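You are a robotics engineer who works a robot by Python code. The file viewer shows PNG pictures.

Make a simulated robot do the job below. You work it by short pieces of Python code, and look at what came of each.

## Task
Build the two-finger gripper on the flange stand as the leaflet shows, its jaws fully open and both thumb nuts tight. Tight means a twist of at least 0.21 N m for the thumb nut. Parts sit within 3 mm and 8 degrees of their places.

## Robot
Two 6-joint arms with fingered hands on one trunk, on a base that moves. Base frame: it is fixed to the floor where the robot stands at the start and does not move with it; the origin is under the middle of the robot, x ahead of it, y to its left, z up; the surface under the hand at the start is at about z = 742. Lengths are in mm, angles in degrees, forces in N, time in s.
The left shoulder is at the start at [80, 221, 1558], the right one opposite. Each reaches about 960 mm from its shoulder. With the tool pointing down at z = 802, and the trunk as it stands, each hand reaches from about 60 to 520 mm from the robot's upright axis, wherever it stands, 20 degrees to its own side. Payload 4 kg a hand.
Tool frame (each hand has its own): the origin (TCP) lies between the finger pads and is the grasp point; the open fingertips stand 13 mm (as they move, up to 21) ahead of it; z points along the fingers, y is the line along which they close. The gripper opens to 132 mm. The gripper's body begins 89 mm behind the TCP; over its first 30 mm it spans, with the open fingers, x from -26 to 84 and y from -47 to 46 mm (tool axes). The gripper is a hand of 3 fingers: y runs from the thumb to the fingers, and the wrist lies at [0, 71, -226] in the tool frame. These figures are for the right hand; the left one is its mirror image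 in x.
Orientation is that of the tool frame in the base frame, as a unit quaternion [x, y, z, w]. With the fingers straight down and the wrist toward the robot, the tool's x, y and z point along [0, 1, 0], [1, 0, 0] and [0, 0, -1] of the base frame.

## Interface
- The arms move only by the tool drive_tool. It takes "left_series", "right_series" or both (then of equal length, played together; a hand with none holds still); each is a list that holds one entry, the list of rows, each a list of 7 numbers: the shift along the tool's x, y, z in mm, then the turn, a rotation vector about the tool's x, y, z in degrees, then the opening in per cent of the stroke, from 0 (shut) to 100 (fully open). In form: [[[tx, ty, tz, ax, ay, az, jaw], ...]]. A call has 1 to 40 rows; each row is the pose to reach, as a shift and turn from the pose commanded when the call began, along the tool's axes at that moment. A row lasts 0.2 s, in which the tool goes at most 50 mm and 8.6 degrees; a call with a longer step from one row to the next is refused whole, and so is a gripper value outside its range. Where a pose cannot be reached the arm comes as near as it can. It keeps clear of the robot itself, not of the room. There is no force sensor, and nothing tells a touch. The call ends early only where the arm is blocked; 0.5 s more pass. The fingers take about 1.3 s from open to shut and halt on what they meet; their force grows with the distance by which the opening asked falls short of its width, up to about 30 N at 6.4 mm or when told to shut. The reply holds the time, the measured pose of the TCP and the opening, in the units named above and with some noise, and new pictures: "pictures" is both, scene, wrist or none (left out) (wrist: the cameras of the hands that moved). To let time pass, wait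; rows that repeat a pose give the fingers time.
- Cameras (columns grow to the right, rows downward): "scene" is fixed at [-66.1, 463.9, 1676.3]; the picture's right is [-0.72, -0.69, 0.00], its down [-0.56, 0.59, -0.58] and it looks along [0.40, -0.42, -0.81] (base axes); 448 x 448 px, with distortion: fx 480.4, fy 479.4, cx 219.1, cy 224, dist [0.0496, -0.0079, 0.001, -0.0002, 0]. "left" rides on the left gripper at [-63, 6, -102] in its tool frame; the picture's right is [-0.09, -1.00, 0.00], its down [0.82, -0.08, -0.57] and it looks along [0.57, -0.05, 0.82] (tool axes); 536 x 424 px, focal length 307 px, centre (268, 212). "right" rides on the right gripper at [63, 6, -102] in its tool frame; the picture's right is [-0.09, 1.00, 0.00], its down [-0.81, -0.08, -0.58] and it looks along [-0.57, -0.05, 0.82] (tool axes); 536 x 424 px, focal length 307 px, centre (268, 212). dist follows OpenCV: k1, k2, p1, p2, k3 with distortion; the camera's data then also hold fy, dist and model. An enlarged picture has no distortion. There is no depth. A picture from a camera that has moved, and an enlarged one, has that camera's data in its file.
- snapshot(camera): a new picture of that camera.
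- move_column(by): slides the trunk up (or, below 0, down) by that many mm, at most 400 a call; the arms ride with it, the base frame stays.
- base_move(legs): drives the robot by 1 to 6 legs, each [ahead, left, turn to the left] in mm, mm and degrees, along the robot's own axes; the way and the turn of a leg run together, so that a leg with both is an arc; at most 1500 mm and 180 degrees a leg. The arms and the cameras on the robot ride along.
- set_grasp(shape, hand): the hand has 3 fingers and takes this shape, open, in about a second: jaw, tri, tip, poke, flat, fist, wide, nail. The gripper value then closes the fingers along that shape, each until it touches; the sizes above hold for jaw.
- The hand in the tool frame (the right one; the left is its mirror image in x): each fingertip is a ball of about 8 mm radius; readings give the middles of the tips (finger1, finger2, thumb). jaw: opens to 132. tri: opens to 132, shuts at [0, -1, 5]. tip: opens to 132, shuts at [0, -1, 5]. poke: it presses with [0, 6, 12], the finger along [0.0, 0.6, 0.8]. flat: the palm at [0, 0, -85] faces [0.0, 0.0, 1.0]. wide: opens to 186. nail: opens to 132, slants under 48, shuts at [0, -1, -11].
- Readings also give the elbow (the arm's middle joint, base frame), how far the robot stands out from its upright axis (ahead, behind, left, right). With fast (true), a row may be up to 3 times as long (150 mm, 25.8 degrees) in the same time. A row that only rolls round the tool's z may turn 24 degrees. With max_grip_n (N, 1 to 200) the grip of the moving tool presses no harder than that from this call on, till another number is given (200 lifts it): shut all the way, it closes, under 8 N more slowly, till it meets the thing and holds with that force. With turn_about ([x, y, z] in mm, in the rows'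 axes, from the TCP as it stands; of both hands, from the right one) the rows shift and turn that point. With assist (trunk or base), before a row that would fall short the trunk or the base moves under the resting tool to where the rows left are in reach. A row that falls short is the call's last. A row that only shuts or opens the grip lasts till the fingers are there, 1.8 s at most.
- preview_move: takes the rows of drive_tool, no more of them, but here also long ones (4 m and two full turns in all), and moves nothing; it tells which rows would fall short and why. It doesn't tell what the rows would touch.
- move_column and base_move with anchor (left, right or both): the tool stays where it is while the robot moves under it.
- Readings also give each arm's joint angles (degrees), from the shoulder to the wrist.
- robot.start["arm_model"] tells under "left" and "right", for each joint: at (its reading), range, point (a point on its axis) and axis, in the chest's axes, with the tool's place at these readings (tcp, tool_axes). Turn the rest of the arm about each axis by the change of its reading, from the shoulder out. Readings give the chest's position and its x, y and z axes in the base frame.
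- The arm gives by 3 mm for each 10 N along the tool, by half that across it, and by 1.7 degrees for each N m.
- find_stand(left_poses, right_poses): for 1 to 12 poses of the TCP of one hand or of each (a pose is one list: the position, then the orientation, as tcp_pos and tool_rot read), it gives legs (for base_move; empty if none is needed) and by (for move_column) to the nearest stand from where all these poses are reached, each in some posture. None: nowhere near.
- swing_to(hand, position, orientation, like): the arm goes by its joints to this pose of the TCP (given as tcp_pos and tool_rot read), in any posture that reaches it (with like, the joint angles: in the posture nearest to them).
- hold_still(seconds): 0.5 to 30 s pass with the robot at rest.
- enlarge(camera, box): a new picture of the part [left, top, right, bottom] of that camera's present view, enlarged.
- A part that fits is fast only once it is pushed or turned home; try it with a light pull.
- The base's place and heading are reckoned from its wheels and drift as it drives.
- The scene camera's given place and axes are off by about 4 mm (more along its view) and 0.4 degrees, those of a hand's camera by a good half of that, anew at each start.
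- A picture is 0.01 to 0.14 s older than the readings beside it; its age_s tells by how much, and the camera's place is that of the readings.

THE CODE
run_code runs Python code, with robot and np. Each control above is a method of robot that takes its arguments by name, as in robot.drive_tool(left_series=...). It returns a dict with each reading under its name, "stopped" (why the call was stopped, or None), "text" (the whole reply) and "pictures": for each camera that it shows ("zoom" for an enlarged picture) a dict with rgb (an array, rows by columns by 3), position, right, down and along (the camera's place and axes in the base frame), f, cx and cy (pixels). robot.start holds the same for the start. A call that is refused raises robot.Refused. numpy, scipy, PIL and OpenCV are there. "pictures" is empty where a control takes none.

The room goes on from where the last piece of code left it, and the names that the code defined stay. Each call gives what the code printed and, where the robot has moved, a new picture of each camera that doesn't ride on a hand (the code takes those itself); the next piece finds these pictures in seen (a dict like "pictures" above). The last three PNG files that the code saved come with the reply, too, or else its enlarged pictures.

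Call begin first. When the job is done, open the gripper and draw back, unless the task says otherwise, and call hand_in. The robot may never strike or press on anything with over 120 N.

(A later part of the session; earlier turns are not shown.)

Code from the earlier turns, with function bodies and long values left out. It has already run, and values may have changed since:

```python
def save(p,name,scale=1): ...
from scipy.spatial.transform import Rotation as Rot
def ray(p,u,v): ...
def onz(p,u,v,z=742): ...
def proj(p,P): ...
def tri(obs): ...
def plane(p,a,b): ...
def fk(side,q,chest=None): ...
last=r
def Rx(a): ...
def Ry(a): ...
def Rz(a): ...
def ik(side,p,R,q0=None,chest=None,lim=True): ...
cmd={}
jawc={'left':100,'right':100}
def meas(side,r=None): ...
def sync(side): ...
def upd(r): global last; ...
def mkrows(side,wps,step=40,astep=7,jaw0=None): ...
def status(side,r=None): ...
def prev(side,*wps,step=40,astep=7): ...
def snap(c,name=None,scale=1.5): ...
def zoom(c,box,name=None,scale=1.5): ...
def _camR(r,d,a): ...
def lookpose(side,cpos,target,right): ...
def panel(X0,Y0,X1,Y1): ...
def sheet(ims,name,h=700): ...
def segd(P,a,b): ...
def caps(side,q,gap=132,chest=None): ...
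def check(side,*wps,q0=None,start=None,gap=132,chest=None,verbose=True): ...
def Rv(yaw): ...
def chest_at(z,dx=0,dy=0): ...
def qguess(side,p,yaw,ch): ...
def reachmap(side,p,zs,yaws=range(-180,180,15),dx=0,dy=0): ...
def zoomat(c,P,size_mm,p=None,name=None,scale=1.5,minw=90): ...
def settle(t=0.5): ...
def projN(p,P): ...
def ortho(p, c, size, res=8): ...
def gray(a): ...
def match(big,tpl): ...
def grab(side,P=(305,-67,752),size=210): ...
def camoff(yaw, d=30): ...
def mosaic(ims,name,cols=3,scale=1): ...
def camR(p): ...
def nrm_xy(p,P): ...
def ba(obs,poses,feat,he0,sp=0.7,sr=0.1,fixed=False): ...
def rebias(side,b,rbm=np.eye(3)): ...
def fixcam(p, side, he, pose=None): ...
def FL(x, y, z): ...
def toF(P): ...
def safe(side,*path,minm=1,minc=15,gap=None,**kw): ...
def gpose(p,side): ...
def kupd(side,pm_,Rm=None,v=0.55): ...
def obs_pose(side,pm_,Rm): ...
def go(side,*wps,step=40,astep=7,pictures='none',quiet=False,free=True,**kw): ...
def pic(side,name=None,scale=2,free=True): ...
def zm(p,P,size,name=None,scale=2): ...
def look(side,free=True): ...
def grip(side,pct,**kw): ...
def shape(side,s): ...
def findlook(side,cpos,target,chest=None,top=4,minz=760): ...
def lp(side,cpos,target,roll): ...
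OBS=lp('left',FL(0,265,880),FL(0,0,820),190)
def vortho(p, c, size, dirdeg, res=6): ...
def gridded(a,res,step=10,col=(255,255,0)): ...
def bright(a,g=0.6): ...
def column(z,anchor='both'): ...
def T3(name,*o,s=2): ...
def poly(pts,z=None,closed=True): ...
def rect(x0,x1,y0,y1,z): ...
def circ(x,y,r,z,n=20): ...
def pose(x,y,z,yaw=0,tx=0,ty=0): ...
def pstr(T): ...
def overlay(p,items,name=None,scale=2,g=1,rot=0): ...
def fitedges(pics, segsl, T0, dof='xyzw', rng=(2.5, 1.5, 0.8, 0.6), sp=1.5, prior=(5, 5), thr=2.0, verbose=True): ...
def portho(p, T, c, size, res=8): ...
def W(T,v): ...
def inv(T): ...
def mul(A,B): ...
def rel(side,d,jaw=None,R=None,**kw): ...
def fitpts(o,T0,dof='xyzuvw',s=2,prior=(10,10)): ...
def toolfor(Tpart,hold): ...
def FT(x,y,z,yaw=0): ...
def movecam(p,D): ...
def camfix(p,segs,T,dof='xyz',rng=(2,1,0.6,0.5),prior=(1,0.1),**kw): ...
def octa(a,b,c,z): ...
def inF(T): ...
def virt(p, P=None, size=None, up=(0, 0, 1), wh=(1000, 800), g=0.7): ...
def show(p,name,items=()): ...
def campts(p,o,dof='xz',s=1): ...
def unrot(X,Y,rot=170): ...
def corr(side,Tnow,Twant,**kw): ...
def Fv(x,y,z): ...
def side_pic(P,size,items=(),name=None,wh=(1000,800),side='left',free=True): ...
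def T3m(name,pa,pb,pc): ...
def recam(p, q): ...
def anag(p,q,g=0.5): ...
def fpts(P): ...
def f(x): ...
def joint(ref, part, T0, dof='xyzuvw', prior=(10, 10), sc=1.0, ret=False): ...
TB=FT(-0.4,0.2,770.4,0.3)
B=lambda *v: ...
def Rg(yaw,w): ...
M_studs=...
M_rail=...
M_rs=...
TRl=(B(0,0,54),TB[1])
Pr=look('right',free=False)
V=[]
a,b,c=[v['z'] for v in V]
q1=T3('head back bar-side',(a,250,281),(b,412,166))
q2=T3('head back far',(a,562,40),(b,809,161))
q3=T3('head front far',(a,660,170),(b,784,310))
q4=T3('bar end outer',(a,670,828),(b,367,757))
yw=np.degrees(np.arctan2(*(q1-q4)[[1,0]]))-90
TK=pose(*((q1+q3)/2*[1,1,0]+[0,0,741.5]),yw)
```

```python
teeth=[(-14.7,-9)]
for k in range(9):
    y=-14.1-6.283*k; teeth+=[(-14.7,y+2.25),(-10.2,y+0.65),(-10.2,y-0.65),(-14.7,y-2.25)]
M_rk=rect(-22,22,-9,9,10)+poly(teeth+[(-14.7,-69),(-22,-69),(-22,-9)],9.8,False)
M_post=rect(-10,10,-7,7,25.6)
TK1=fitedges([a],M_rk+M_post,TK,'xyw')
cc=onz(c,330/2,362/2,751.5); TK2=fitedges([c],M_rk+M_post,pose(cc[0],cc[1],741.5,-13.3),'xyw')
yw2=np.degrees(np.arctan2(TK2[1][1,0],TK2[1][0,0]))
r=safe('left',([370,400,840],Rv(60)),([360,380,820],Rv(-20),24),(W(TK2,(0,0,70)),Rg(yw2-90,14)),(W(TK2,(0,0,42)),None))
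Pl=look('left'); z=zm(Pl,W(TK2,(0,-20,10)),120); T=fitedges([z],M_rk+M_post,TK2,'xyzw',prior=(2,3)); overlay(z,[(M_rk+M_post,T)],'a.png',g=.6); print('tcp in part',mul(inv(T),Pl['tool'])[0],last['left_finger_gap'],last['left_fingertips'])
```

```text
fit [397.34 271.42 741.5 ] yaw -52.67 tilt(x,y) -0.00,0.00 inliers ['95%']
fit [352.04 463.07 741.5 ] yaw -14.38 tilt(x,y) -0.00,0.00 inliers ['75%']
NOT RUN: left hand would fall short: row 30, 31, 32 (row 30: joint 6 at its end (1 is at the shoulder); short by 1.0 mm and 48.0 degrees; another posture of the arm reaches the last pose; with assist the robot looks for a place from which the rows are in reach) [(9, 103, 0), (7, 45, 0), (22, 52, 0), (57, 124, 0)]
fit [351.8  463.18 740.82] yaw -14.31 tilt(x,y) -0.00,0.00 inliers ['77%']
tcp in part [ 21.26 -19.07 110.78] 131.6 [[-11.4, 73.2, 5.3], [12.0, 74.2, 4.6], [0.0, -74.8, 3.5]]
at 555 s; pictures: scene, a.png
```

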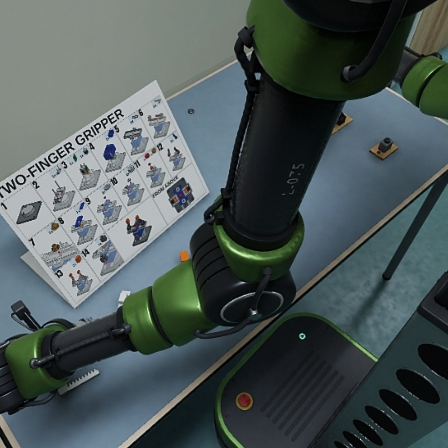

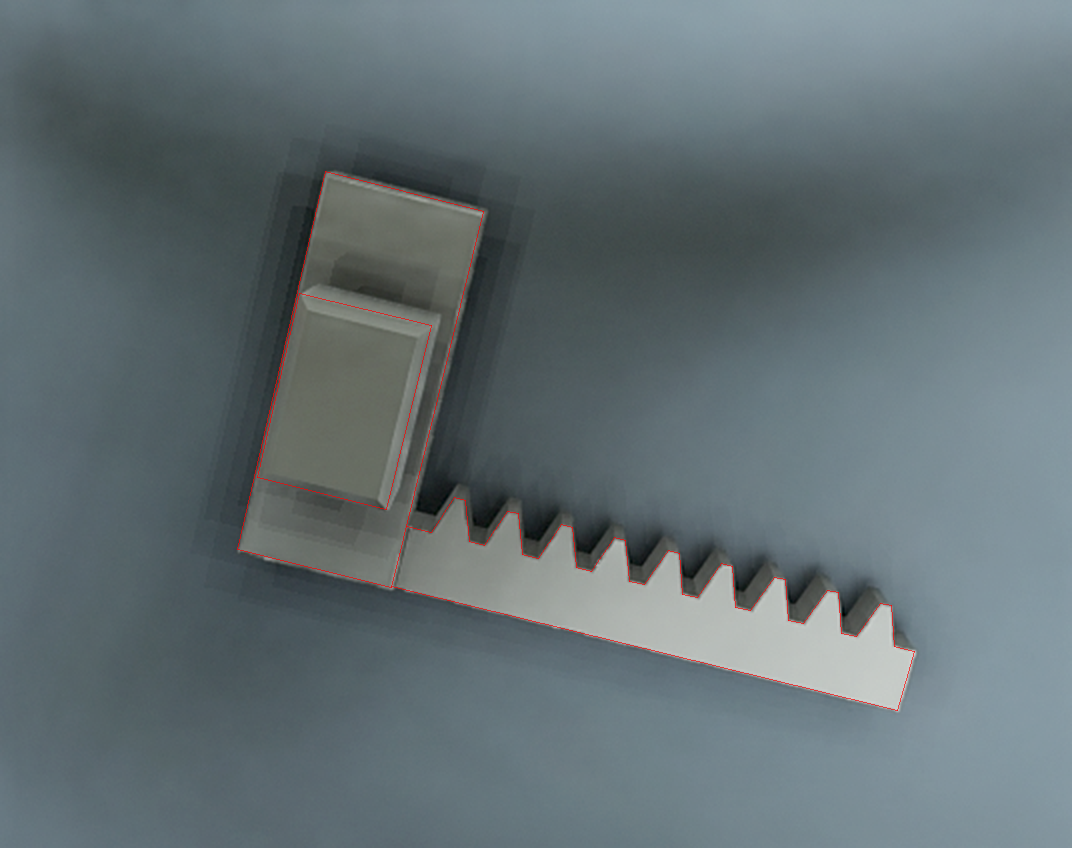

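```python
print(last['left_joint angles'])
check('left',([370,400,840],Rv(60)),([360,380,820],Rv(-20)),([355,420,815],Rv(-60)),([355,440,815],Rv(-85)),(W(TK2,(0,0,70)),Rg(yw2-90,14)),(W(TK2,(0,0,42)),None),(W(TK2,(0,0,26)),None));
rows=mkrows('left',[([370,400,840],Rv(60)),([360,380,820],Rv(-20),24),(W(TK2,(0,0,70)),Rg(yw2-90,14))])[0]; print(np.round(rows,0)[-8:])
```

```text
[56.3, 0.3, 0.0, 69.5, 36.5, -96.2, 14.1]
  wp [370. 400. 840.] q [36, 9, 0, 60, 16, -106, 23] margin 9 leaf 103 err 0.0
  wp [360. 380. 820.] q [21, 6, 0, 61, -25, -98, -37] margin 7 leaf 45 err 0.0
  wp [355. 420. 815.] q [24, 1, 0, 66, -41, -76, -70] margin 23 leaf 54 err 0.0
  wp [355. 440. 815.] q [28, -3, 0, 70, -44, -58, -91] margin 47 leaf 90 err 0.0
  wp [352.04 463.07 811.5 ] q [36, -3, 0, 70, -34, -43, -120] margin 52 leaf 135 err 0.0
  wp [352.04 463.07 783.5 ] q [36, 0, 0, 61, -38, -38, -115] margin 57 leaf 124 err 0.0
  wp [352.04 463.07 767.5 ] q [36, 2, 0, 55, -41, -35, -111] margin 53 leaf 120 err 0.0
[[  24.  -23.   27.   33.    5.  140.   24.]
 [  25.  -17.   27.   35.    3.  146.   24.]
 [  27.  -11.   28.   36.    1.  152.   24.]
 [  28.   -4.   28.   37.   -2.  159.   24.]
 [  29.    2.   28.   39.   -4.  165.   24.]
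 [  31.    8.   28.   40.   -7.  171.   24.]
 [  32.   14.   29.  -40.   10. -173.   24.]
 [  34.   21.   29.  -39.   12. -167.   24.]]
at 555 s; pictures: none, as the robot has not moved
```

```python
def safe(side,*path,minm=1,minc=15,gap=None,**kw):
    o=check(side,*path,verbose=False,gap=gap if gap is not None else jawc[side]*1.32)
    if min(x[1] for x in o)<minc: raise RuntimeError('NOT RUN: leaflet clearance %s'%[(round(a),round(b),round(c)) for a,b,c in o])
    rows=mkrows(side,path,kw.get('step',40),kw.get('astep',7))[0]
    if len(rows)>40 or max(np.linalg.norm(r_[3:6]) for r_ in rows)>165:
        if len(path)>1:
            if min(x[0] for x in o)<-0.5 or max(x[2] for x in o)>1.5: raise RuntimeError('NOT RUN: model limits %s'%[(round(a),round(b),round(c)) for a,b,c in o])
            for w in path: r=safe(side,w,minm=minm,minc=minc,gap=gap,**kw)
            return r
        w=path[0]; pa,Ra=cmd[side]; pb=np.array(w[0],float) if w[0] is not None else pa; Rb=w[1] if len(w)>1 and w[1] is not None else Ra
        mid=((pa+pb)/2,Ra@Rot.from_rotvec(Rot.from_matrix(Ra.T@Rb).as_rotvec()/2).as_matrix())+tuple(w[2:])
        safe(side,mid,minm=minm,minc=minc,gap=gap,**kw); return safe(side,w,minm=minm,minc=minc,gap=gap,**kw)
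    t=robot.preview_move(**{side+'_series':[rows]})['text']
    if 'fall short' in t: raise RuntimeError('NOT RUN: %s %s'%(t.split('\n')[0],[(round(a),round(b),round(c)) for a,b,c in o]))
    r=go(side,*path,**kw)
    if r.get('odd'): raise RuntimeError('move ended early')
    return r
r=safe('left',([370,400,840],Rv(60)),([350,400,820],Rv(-20),24),(W(TK2,(0,0,70)),Rg(yw2-90,14)),(W(TK2,(0,0,42)),None))
Pl=look('left'); z=zm(Pl,W(TK2,(0,-20,10)),120); T=fitedges([z],M_rk+M_post,TK2,'xyzw',prior=(2,3)); overlay(z,[(M_rk+M_post,T)],'a.png',g=.6); print('tcp in part',mul(inv(T),Pl['tool'])[0],last['left_finger_gap'],last['left_fingertips'])
```

```text
t=556.9 left p=[370.9 400.7 838.3] dev=[ 0.9  0.7 -1.7] rdev=[ 0.33 -0.09 -0.13] gap=131.6 q=[36, 9, 0, 61, 15, -106, 23] cz=1586.1
t=559.8 left p=[351.  398.4 819.9] dev=[ 1.  -1.6 -0.1] rdev=[ 0.06  0.32 -0.2 ] gap=32.3 q=[24, 5, 0, 62, -27, -97, -40] cz=1586.1
t=563.5 left p=[351.8 462.  811.5] dev=[-0.24 -1.07  0.  ] rdev=[0.18 0.09 0.12] gap=32.3 q=[36, -3, 0, 70, -34, -43, -119] cz=1586.1
t=564.3 left p=[352.7 462.6 783.7] dev=[ 0.66 -0.47  0.2 ] rdev=[0.19 0.2  0.12] gap=32.7 q=[36, 0, 0, 61, -38, -38, -114] cz=1585.2
fit [352.34 463.84 740.34] yaw -14.48 tilt(x,y) -0.00,0.00 inliers ['93%']
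tcp in part [ 0.58 -0.54 42.39] 32.6 [[-11.7, 23.7, 5.5], [12.0, 24.0, 5.0], [-0.2, -24.8, 4.0]]
at 565 s; pictures: scene, a.png
```

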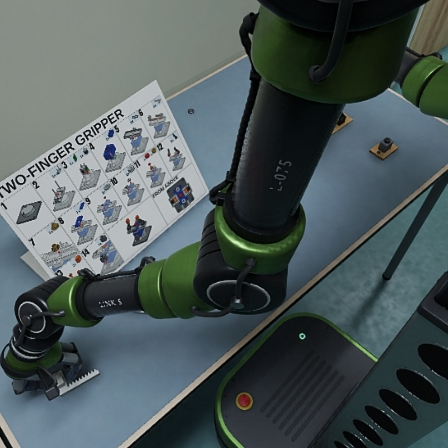

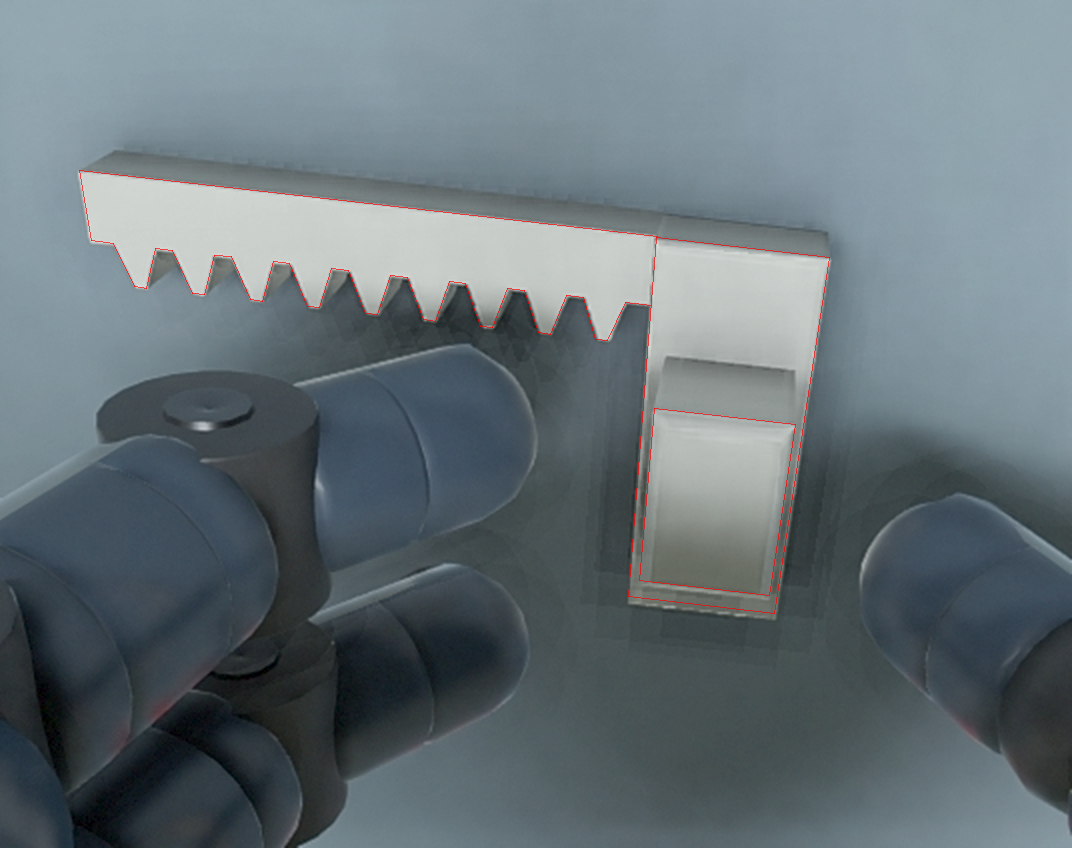

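```python
def centre(side,T,want,pic_,dof=(1,1,1),**kw):
    e=mul(inv(T),pic_['tool'])[0]; d=(np.array(want,float)-e)*dof; return rel(side,T[1]@d,**kw)
centre('left',T,(0,0,26.6),Pl,step=5)
Pl=look('left'); z=zm(Pl,W(T,(0,-20,10)),110); T=fitedges([z],M_rk+M_post,T,'xyzw',prior=(2,3)); e=mul(inv(T),Pl['tool'])[0]; print('tcp in part',e)
if abs(e[0])>0.6 or abs(e[2]-26.6)>0.8: centre('left',T,(0,0,26.6),Pl)
grip('left',7,max_grip_n=200)
rel('left',[0,0,20],step=5)
Pl=look('left'); z=zm(Pl,W(T,(0,-20,30)),110); T=fitedges([z],M_rk+M_post,(T[0]+[0,0,20],T[1]),'xyzuvw',prior=(2,3)); print('tcp in part',mul(inv(T),Pl['tool'])[0]); HK=mul(inv(Pl['tool']),T); overlay(z,[(M_rk+M_post,T)],'a.png',g=.6);
```

```text
t=565.9 left p=[352.5 463.1 767.3] dev=[ 0.16 -0.74  0.36] rdev=[0.21 0.15 0.18] gap=32.6 q=[36, 2, 0, 56, -42, -36, -110] cz=1585.1
fit [350.87 463.7  740.05] yaw -14.50 tilt(x,y) -0.00,0.00 inliers ['88%']
tcp in part [ 1.76  0.32 26.87]
t=566.9 left p=[352.4 462.  767.7] dev=[ 1.53 -1.7   1.05] rdev=[0.12 0.09 0.12] gap=32.6 q=[36, 2, 0, 56, -42, -35, -110] cz=1586.1
 grip 7 gap 12.8 [[-11.8, 13.1, 4.9], [12.1, 11.8, 5.1], [-0.4, -13.2, 3.1]] 
t=569.7 left p=[351.6 462.4 787.1] dev=[ 0.44 -0.98  0.25] rdev=[0.11 0.07 0.1 ] gap=12.3 q=[36, -1, 0, 63, -38, -39, -115] cz=1586.1
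fit [350.32 462.89 761.27] yaw -16.04 tilt(x,y) -0.10,-0.00 inliers ['77%']
tcp in part [ 0.74  0.48 25.7 ]
at 570 s; pictures: scene, a.png
```

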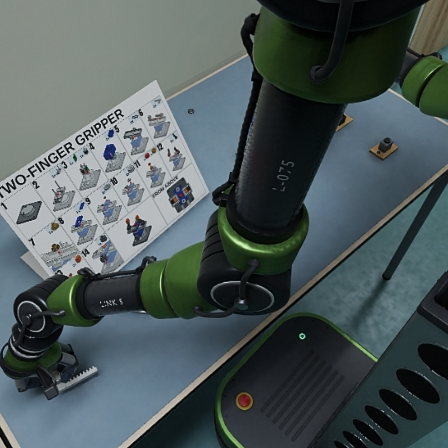

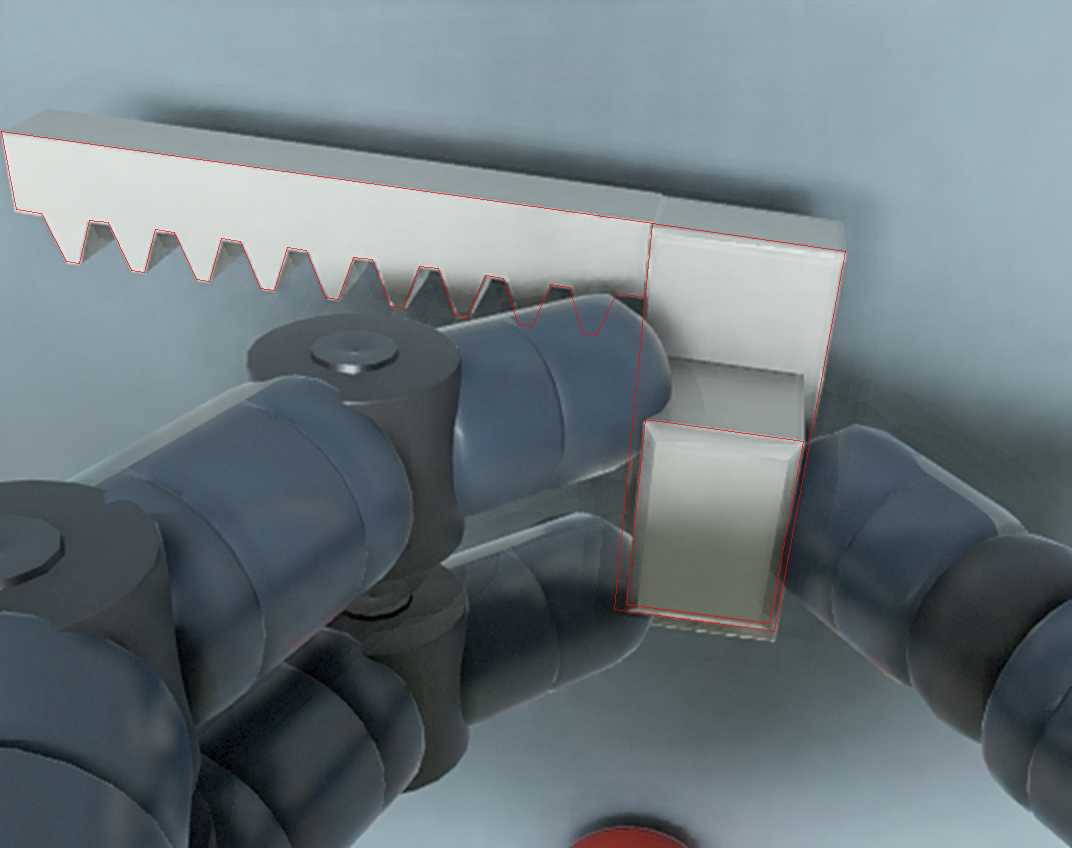

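```python
OBSR=lp('right',FL(0,-300,925),FL(0,-30,840),180)
r=safe('right',([310,-260,910],OBSR[1]),OBSR)
r=safe('left',(cmd['left'][0]+[0,-20,35],None),([345,370,820],Rg(-20,14)),([340,280,820],Rg(60,14)),([335,150,900],Rg(85,14)),step=30)
KR=(B(0,-61.5,60),TB[1]@Rz(180))
Tw=(B(0,-60,60+20),KR[1]); tw=toolfor(Tw,HK)
r=safe('left',(tw[0]+[0,0,50],tw[1]),tw,step=25)
Pl=look('left'); zl=zm(Pl,B(5,-40,80),125); Tg=fitedges([zl],M_rk+M_post,mul(Pl['tool'],HK),'xyzuvw',prior=(2,3)); print(inF(Tg))
M_ch=rect(-22.5,22.5,-70.5,70.5,6)+rect(-24.8,24.8,-72.8,72.8,16)
overlay(zl,[(M_rk+M_post,Tg),(M_rail+M_ch,TRl)],'a.png',g=.7)
M_rkb=poly([(22,9,10),(22,9,0),(-22,9,0),(-22,9,10)])
ur=side_pic(B(0,-60,80),100,[(M_rk+M_post+M_rkb,Tg),(M_rail+M_ch,TRl),(M_studs,TB)],'b.png',side='right')
```

```text
t=573.7 right p=[ 293.9 -251.2  882.3] dev=[-1.59  0.56  0.02] rdev=[ 0.1   0.04 -0.09] gap=130.8 q=[52, -20, 0, 88, 58, -74, 122] cz=1586.2
t=574.7 left p=[349.  442.7 823.9] dev=[-2.16 -0.49  1.93] rdev=[0.08 0.06 0.08] gap=12.7 q=[33, -6, 0, 75, -34, -46, -118] cz=1586.1
t=577.9 left p=[343.2 368.4 820.8] dev=[-1.8 -1.6  0.8] rdev=[-0.09 -0.11 -0.3 ] gap=12.6 q=[22, 0, 0, 69, -24, -96, -39] cz=1586.1
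t=581.7 left p=[337.7 281.5 820.5] dev=[-2.3  1.5  0.5] rdev=[-0.11 -0.15 -0.16] gap=12.0 q=[21, -6, 0, 75, 22, -98, 36] cz=1586.1
t=583.4 left p=[332.3 152.6 899.5] dev=[-2.7  2.6 -0.5] rdev=[-0.19 -0.06  0.07] gap=11.8 q=[-3, -17, 0, 99, 37, -84, 83] cz=1586.1
t=586.8 left p=[ 301.2 -126.   876.6] dev=[-4.07 -1.41  0.5 ] rdev=[-0.16 -0.14 -0.26] gap=11.7 q=[-52, 0, 0, 79, 29, -53, 127] cz=1585.0
fit [ 304.11 -125.07  850.79] yaw 171.48 tilt(x,y) 0.08,-1.77 inliers ['81%']
F: [ -1.94 -60.87 850.79] yaw 176.44 tilt(x,y) 0.23,-1.76
at 588 s; pictures: scene, a.png, b.png
```

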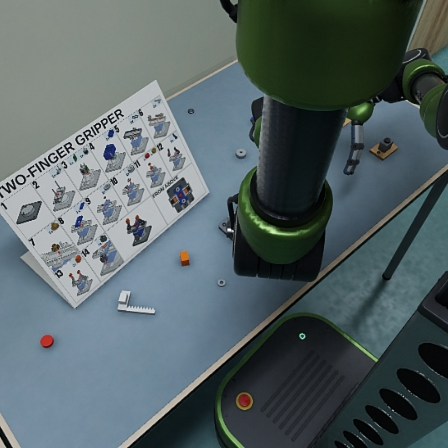

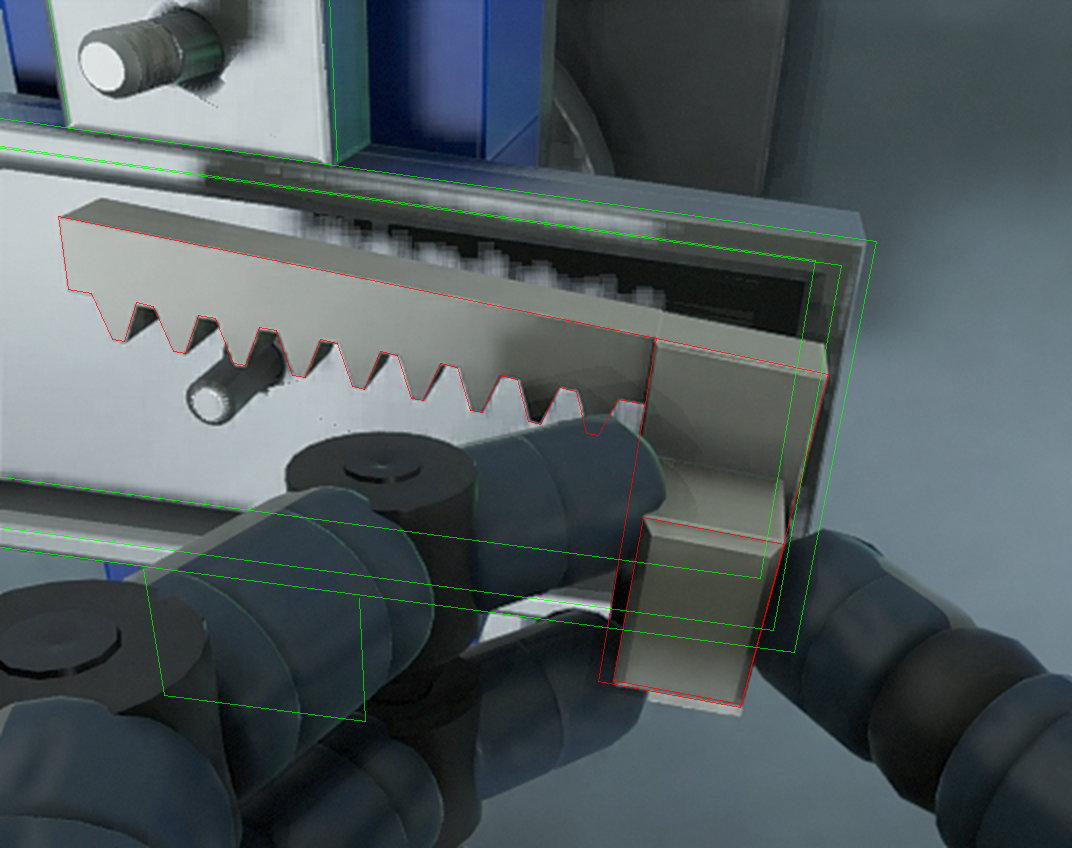

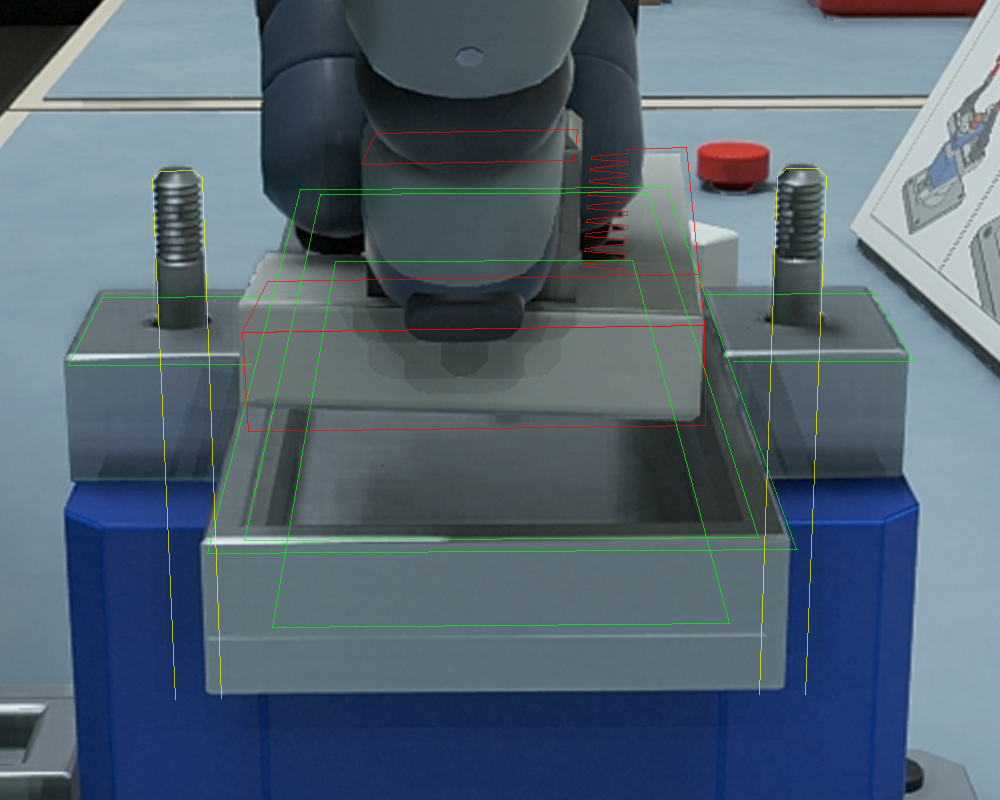

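```python
ref=[(ur,1,B(-38,0,90),(177,167)),(ur,1,B(38,0,90),(802,165)),(ur,1,B(-27.5,-75.5,54),(207,693)),(ur,1,B(27.5,-75.5,54),(783,688)),(zl,2,B(38,0,90),(103,66)),(zl,2,B(0,0,75.5),(209,403)),(zl,2,B(27.5,-75.5,70),(866,243)),(zl,2,B(27.7,-15,70.5),(330,163))]
part=[(ur,1,(22,9,10),(238,306)),(ur,1,(-22,9,10),(702,315)),(ur,1,(22,9,0),(243,407)),(ur,1,(-22,9,0),(699,420)),(ur,1,(-22,-69,9.8),(679,154)),(zl,2,(-22,-69,9.8),(59,217)),(zl,2,(-14.7,-69,9.8),(69,290)),(zl,2,(-22,9,10),(827,374)),(zl,2,(-22,-9,10),(656,339)),(zl,2,(-10,-7,25.6),(644,517)),(zl,2,(-10,7,25.6),(784,544)),(zl,2,(22,9,10),(741,715))]
T=joint(ref,part,Tg); print('in B',mul(inv(TB),T)[0]); HK=mul(inv(joint.cams[1]['tool']),T)
M_rail=rect(-27.5,27.5,-75.5,75.5,16)+poly([(28,15),(50,15),(50,-15),(28,-15)],16.5,False)+poly([(-28,15),(-50,15),(-50,-15),(-28,-15)],16.5,False)
M_ch=rect(-22.5,22.5,-70.5,70.5,6)+rect(-24.5,24.5,-72.5,72.5,16)
Tw=(B(0,-60,72),KR[1]); corr('left',T,Tw,step=3,astep=2)
Pl=look('left'); zl=zm(Pl,B(5,-40,75),125)
overlay(zl,[(M_rk+M_post,Tw),(M_rail+M_ch,TRl)],'a.png',g=.7)
ur=side_pic(B(0,-60,76),100,[(M_rk+M_post+M_rkb,Tw),(M_rail+M_ch,TRl),(M_studs,TB)],'b.png',side='right')
```

```text
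F: [ -2.48 -61.41 851.69] yaw 176.81 tilt(x,y) -0.66,0.41 | cams [[0.1, -1.1, -0.5], [-0.4, -0.4, -0.5]] | res [0.1, 0.3, 1.2, 0.4, 0.4, 0.2, 0.2, 0.5, 0.2, 0.1, 0.2, 0.3, 0.3, 0.2, 0.1, 0.1, 0.1, 0.4, 0.2, 0.3]
in B [ -2.4  -61.6   81.29]
t=588.9 left p=[ 304.4 -124.4  868.6] dev=[0.12 0.05 1.4 ] rdev=[ 0.14 -0.22 -0.04] gap=11.1 q=[-53, 0, 0, 77, 26, -50, 131] cz=1584.9
at 590 s; pictures: scene, a.png, b.png
```

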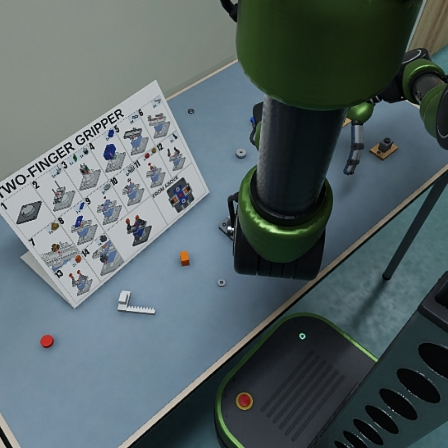

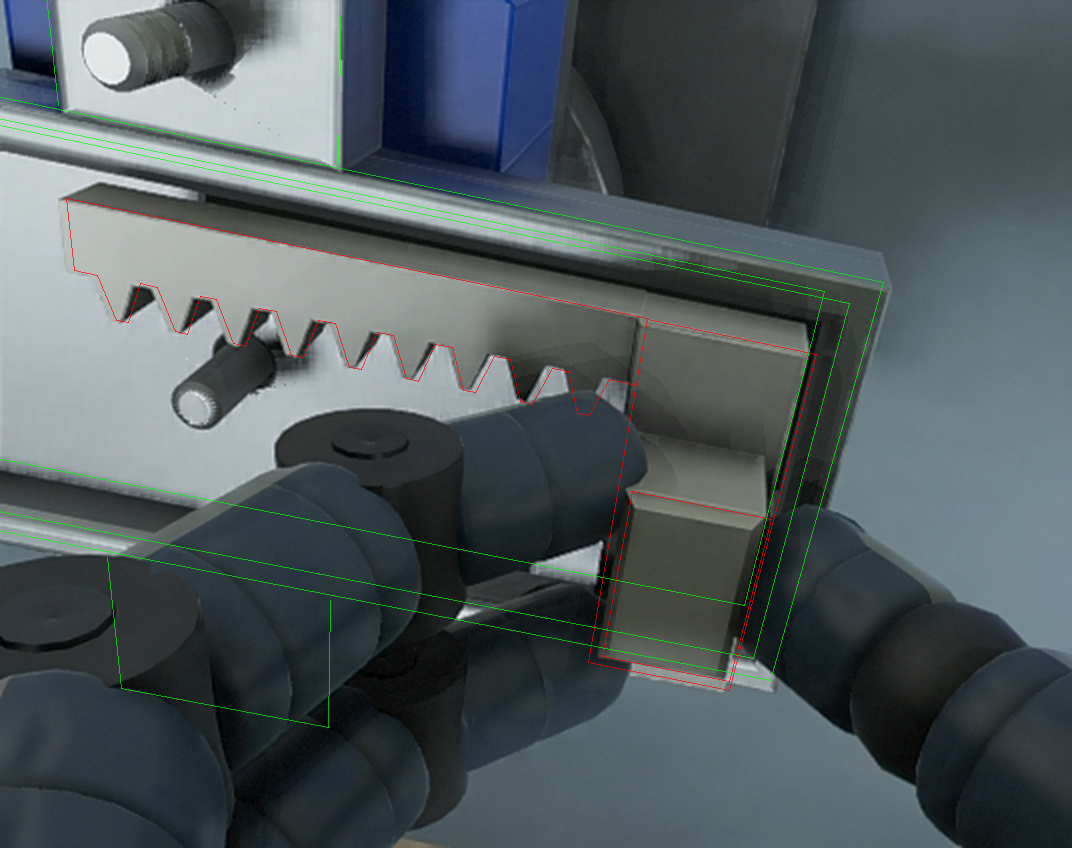

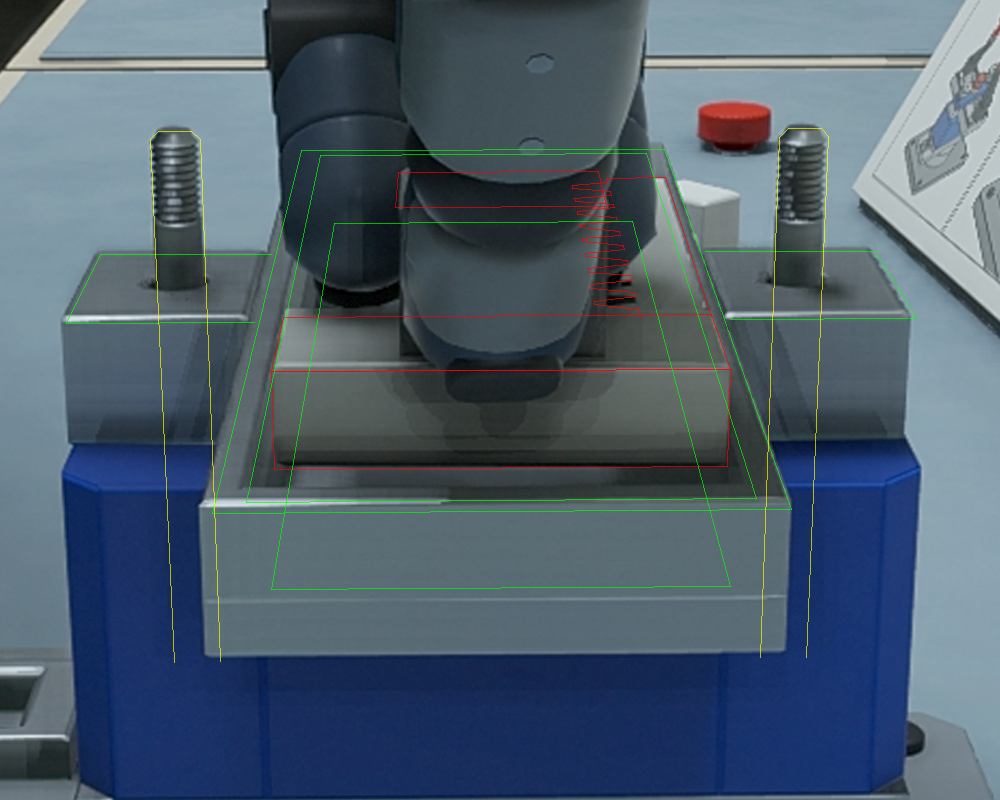

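```python
import inspect
status()
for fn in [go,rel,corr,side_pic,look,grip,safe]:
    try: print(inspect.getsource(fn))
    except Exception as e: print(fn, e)
print(HK, KR, Tw)
```

```text
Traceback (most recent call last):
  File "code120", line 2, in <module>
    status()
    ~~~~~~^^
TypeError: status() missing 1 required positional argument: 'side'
at 590 s; pictures: none, as the robot has not moved
```

```python
import inspect
status('left');status('right')
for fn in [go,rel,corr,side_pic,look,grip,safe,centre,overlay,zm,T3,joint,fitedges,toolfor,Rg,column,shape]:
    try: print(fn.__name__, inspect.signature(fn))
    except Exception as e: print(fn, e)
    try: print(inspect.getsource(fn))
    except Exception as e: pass
print(HK, KR, Tw)
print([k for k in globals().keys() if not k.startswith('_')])
```

```text
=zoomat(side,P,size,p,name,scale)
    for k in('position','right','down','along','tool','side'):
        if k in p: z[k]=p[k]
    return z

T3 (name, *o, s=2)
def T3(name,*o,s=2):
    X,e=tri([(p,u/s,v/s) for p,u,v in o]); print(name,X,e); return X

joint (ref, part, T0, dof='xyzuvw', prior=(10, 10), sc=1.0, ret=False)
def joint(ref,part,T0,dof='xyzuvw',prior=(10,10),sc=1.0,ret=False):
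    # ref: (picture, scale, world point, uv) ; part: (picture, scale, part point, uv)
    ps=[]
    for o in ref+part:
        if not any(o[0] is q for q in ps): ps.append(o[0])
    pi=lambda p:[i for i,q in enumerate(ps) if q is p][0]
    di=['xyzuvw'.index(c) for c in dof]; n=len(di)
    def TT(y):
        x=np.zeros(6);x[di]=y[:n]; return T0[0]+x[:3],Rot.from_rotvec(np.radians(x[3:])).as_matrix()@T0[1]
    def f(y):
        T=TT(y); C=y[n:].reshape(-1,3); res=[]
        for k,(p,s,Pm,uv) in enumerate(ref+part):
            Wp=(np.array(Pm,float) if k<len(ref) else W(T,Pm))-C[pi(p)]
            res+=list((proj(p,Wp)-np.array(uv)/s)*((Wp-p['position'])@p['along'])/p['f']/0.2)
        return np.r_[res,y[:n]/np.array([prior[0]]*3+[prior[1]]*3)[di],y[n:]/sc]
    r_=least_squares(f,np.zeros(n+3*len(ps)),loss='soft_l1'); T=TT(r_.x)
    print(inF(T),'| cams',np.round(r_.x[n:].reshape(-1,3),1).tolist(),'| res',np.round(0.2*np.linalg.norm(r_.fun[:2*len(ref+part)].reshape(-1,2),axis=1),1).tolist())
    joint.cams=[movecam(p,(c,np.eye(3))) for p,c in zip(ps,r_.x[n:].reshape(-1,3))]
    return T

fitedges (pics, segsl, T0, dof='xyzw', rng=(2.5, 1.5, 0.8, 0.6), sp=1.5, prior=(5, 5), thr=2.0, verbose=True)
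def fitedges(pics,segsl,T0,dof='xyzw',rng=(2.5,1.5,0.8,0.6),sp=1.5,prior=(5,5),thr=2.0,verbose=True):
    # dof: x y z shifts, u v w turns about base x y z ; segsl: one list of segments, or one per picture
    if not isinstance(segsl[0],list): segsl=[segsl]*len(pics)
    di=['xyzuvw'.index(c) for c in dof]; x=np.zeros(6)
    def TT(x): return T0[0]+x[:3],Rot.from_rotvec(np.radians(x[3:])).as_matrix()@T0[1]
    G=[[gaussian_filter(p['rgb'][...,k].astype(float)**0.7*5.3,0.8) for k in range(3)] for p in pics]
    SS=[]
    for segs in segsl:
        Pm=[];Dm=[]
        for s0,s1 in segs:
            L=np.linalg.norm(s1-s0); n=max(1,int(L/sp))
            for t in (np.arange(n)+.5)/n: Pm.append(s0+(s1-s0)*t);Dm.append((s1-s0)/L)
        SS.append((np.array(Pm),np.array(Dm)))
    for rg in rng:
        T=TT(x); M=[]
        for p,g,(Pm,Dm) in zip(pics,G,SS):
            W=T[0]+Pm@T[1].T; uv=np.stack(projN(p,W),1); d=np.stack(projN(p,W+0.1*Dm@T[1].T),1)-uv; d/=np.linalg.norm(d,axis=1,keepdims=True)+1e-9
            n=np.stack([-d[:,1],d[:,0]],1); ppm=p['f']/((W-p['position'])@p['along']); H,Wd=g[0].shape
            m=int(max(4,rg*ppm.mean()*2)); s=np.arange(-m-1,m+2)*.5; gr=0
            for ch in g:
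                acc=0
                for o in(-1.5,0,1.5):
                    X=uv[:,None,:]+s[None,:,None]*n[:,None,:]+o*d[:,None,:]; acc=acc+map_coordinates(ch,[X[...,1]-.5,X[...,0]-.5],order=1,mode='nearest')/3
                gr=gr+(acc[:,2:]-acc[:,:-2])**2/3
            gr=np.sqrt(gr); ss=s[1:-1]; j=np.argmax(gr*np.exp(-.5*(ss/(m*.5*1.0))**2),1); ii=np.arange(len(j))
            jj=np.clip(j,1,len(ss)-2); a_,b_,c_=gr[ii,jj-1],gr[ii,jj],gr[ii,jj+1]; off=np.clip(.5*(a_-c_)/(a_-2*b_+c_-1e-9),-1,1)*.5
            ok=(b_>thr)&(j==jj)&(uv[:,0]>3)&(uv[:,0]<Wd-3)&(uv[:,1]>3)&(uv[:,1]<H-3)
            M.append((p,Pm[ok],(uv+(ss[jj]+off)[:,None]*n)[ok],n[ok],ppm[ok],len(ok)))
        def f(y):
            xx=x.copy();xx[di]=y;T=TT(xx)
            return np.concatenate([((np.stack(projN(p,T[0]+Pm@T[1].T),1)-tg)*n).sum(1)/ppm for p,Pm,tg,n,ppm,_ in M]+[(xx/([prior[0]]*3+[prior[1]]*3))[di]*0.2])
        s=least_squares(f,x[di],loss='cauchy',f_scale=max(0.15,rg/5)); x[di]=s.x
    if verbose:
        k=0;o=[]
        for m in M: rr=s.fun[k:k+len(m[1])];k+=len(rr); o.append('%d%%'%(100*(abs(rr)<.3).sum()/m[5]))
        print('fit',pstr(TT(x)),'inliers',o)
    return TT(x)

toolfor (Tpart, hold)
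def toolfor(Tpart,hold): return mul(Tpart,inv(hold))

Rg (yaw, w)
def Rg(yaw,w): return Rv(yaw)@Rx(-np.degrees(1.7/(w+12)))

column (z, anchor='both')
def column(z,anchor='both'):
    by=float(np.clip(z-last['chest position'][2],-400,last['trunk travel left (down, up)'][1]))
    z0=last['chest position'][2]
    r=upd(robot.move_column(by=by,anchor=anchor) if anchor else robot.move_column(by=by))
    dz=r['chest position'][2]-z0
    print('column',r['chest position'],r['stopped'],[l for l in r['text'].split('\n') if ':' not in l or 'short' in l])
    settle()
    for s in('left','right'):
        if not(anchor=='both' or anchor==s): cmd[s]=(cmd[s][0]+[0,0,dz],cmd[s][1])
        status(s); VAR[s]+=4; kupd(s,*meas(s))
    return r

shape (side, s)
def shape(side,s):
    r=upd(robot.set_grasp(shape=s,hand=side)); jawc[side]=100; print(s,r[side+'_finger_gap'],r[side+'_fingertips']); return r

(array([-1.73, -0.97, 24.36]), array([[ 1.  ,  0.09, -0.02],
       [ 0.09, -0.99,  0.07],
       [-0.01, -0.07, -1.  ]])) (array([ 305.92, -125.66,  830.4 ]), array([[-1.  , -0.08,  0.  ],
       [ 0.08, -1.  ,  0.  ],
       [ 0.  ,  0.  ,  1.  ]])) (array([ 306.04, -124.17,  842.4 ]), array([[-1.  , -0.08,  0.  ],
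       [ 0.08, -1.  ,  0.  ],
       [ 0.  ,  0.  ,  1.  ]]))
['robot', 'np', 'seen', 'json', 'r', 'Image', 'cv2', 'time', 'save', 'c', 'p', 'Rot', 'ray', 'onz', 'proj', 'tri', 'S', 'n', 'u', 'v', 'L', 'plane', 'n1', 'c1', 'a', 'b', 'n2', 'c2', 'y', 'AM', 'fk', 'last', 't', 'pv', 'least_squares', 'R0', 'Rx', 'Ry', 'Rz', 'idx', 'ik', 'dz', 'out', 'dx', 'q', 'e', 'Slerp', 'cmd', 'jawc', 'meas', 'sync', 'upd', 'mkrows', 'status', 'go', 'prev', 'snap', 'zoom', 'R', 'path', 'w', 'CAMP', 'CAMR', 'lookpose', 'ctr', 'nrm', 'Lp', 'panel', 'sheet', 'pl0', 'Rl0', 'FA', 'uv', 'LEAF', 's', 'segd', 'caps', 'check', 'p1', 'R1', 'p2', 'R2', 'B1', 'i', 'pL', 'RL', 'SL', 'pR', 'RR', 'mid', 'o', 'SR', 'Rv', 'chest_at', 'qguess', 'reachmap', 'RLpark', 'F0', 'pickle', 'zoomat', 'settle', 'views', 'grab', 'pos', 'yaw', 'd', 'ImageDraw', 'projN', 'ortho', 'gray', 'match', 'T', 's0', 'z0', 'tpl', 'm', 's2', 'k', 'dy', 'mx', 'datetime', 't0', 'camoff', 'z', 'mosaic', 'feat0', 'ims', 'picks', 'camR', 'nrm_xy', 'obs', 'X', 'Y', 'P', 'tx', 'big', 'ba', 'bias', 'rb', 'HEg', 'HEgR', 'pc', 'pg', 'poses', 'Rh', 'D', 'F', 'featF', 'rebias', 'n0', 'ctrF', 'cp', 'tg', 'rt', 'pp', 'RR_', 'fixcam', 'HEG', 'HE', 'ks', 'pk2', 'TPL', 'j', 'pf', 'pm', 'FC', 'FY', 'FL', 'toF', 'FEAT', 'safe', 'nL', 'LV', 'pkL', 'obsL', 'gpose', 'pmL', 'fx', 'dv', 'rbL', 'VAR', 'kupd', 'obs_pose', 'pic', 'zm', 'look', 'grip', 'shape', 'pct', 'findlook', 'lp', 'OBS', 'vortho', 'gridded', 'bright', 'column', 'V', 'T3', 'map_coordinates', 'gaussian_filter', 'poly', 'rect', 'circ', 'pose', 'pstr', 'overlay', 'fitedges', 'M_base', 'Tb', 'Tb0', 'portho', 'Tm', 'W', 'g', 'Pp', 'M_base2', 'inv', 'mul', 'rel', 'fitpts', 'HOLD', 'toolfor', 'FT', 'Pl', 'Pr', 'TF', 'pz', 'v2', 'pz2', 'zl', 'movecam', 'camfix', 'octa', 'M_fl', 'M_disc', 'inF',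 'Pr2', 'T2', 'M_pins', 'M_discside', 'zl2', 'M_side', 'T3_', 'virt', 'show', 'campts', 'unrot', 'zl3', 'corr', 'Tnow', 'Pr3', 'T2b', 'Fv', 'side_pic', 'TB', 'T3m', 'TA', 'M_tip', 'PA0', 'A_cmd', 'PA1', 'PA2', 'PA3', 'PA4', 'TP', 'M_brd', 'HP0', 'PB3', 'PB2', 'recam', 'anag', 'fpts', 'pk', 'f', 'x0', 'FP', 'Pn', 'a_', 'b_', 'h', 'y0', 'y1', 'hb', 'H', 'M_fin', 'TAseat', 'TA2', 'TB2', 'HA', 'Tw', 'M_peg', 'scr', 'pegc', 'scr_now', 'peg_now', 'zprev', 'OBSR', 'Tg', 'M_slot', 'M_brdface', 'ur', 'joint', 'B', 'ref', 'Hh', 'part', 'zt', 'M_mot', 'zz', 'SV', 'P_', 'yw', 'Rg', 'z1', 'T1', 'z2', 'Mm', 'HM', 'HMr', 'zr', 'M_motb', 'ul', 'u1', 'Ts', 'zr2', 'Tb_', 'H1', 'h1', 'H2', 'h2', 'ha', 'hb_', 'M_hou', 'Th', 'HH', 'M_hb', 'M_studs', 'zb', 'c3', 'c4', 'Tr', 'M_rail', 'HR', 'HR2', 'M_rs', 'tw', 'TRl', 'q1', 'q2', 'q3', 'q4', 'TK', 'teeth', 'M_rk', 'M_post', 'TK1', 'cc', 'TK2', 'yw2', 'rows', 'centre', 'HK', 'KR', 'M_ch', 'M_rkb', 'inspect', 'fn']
at 590 s; pictures: none, as the robot has not moved
```

```python
status('left');status('right')
```

```text
t=589.9 left p=[ 303.6 -122.   867. ] dev=[-0.66  2.04 -0.34] rdev=[ 0.08 -0.14 -0.03] gap=11.1 q=[-53, 0, 0, 77, 27, -50, 130] cz=1584.9
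t=589.9 right p=[ 294.2 -251.8  883.3] dev=[-0.22  0.93  0.17] rdev=[ 0.07 -0.   -0.08] gap=130.8 q=[52, -20, 0, 88, 58, -74, 122] cz=1584.9
at 590 s; pictures: none, as the robot has not moved
```

```python
Pl=look('left'); 
Tk=mul(Pl['tool'],HK); print(inF(Tk))
u=side_pic(B(0,-60,72),90,[(M_ch,TRl),(M_rk,Tk)],'a.png',side='right')
overlay(Pl,[(M_ch,TRl),(M_rk,Tk)],'b.png',scale=2)
```

```text
F: [  0.03 -58.36 842.6 ] yaw -179.60 tilt(x,y) 0.25,0.11
at 591 s; pictures: scene, a.png, b.png
```

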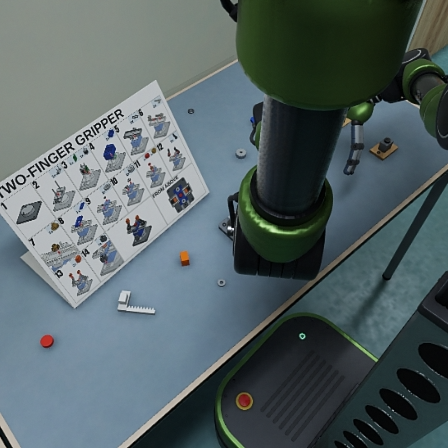

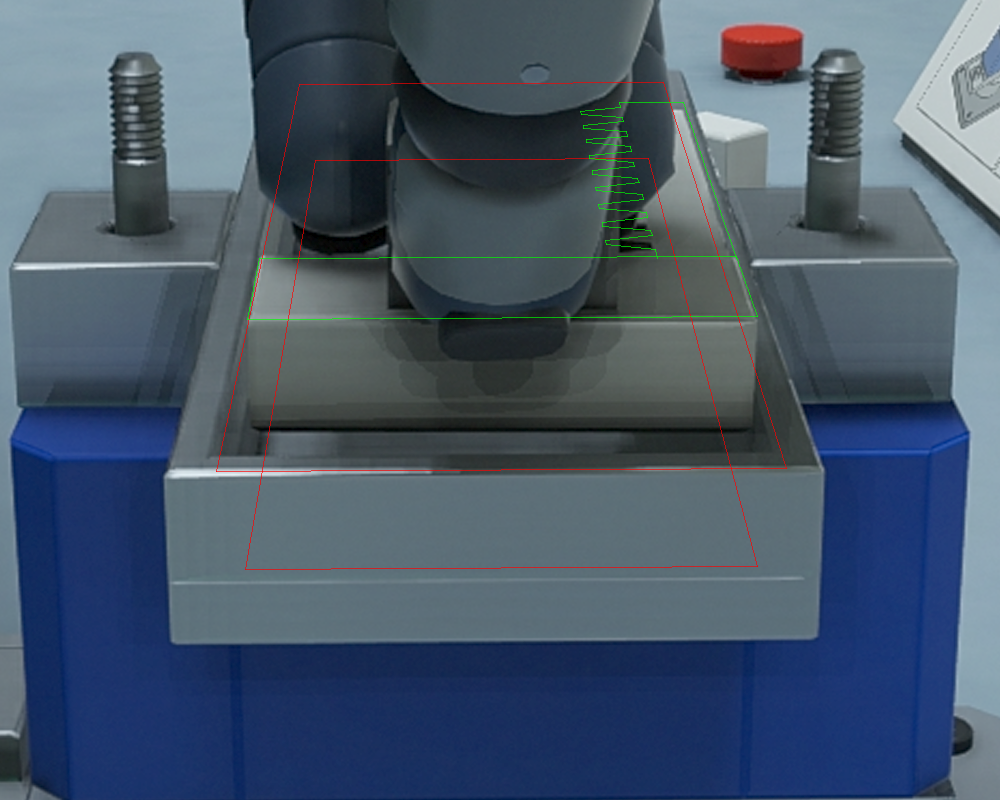

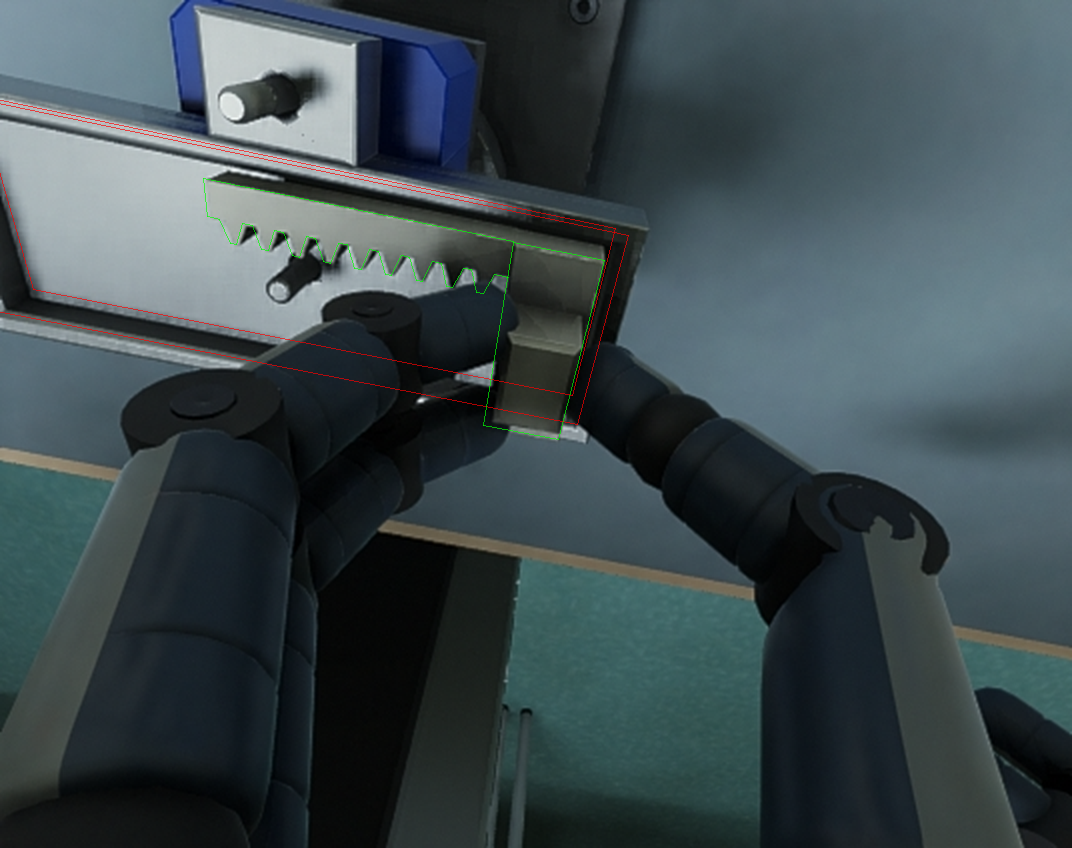

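```python
rel('left',Fv(-0.5,0,0),quiet=True)
rel('left',Fv(0,0,-5),step=1.5,free=False)
u=side_pic(B(0,-60,72),90,[(M_ch,TRl)],'a.png',side='right')
Pl=look('left',False); Tk=mul(Pl['tool'],HK); print(inF(Tk))
overlay(Pl,[(M_rk,Tk)],'b.png',scale=2)
```

```text
t=592.8 left p=[ 302.2 -124.   863.1] dev=[-1.44 -0.39  1.1 ] rdev=[ 0.05 -0.09 -0.02] gap=10.1 q=[-53, 0, 0, 76, 27, -49, 130] cz=1584.9
F: [  0.11 -59.95 837.66] yaw -179.69 tilt(x,y) 0.18,0.12
at 594 s; pictures: scene, a.png, b.png
```

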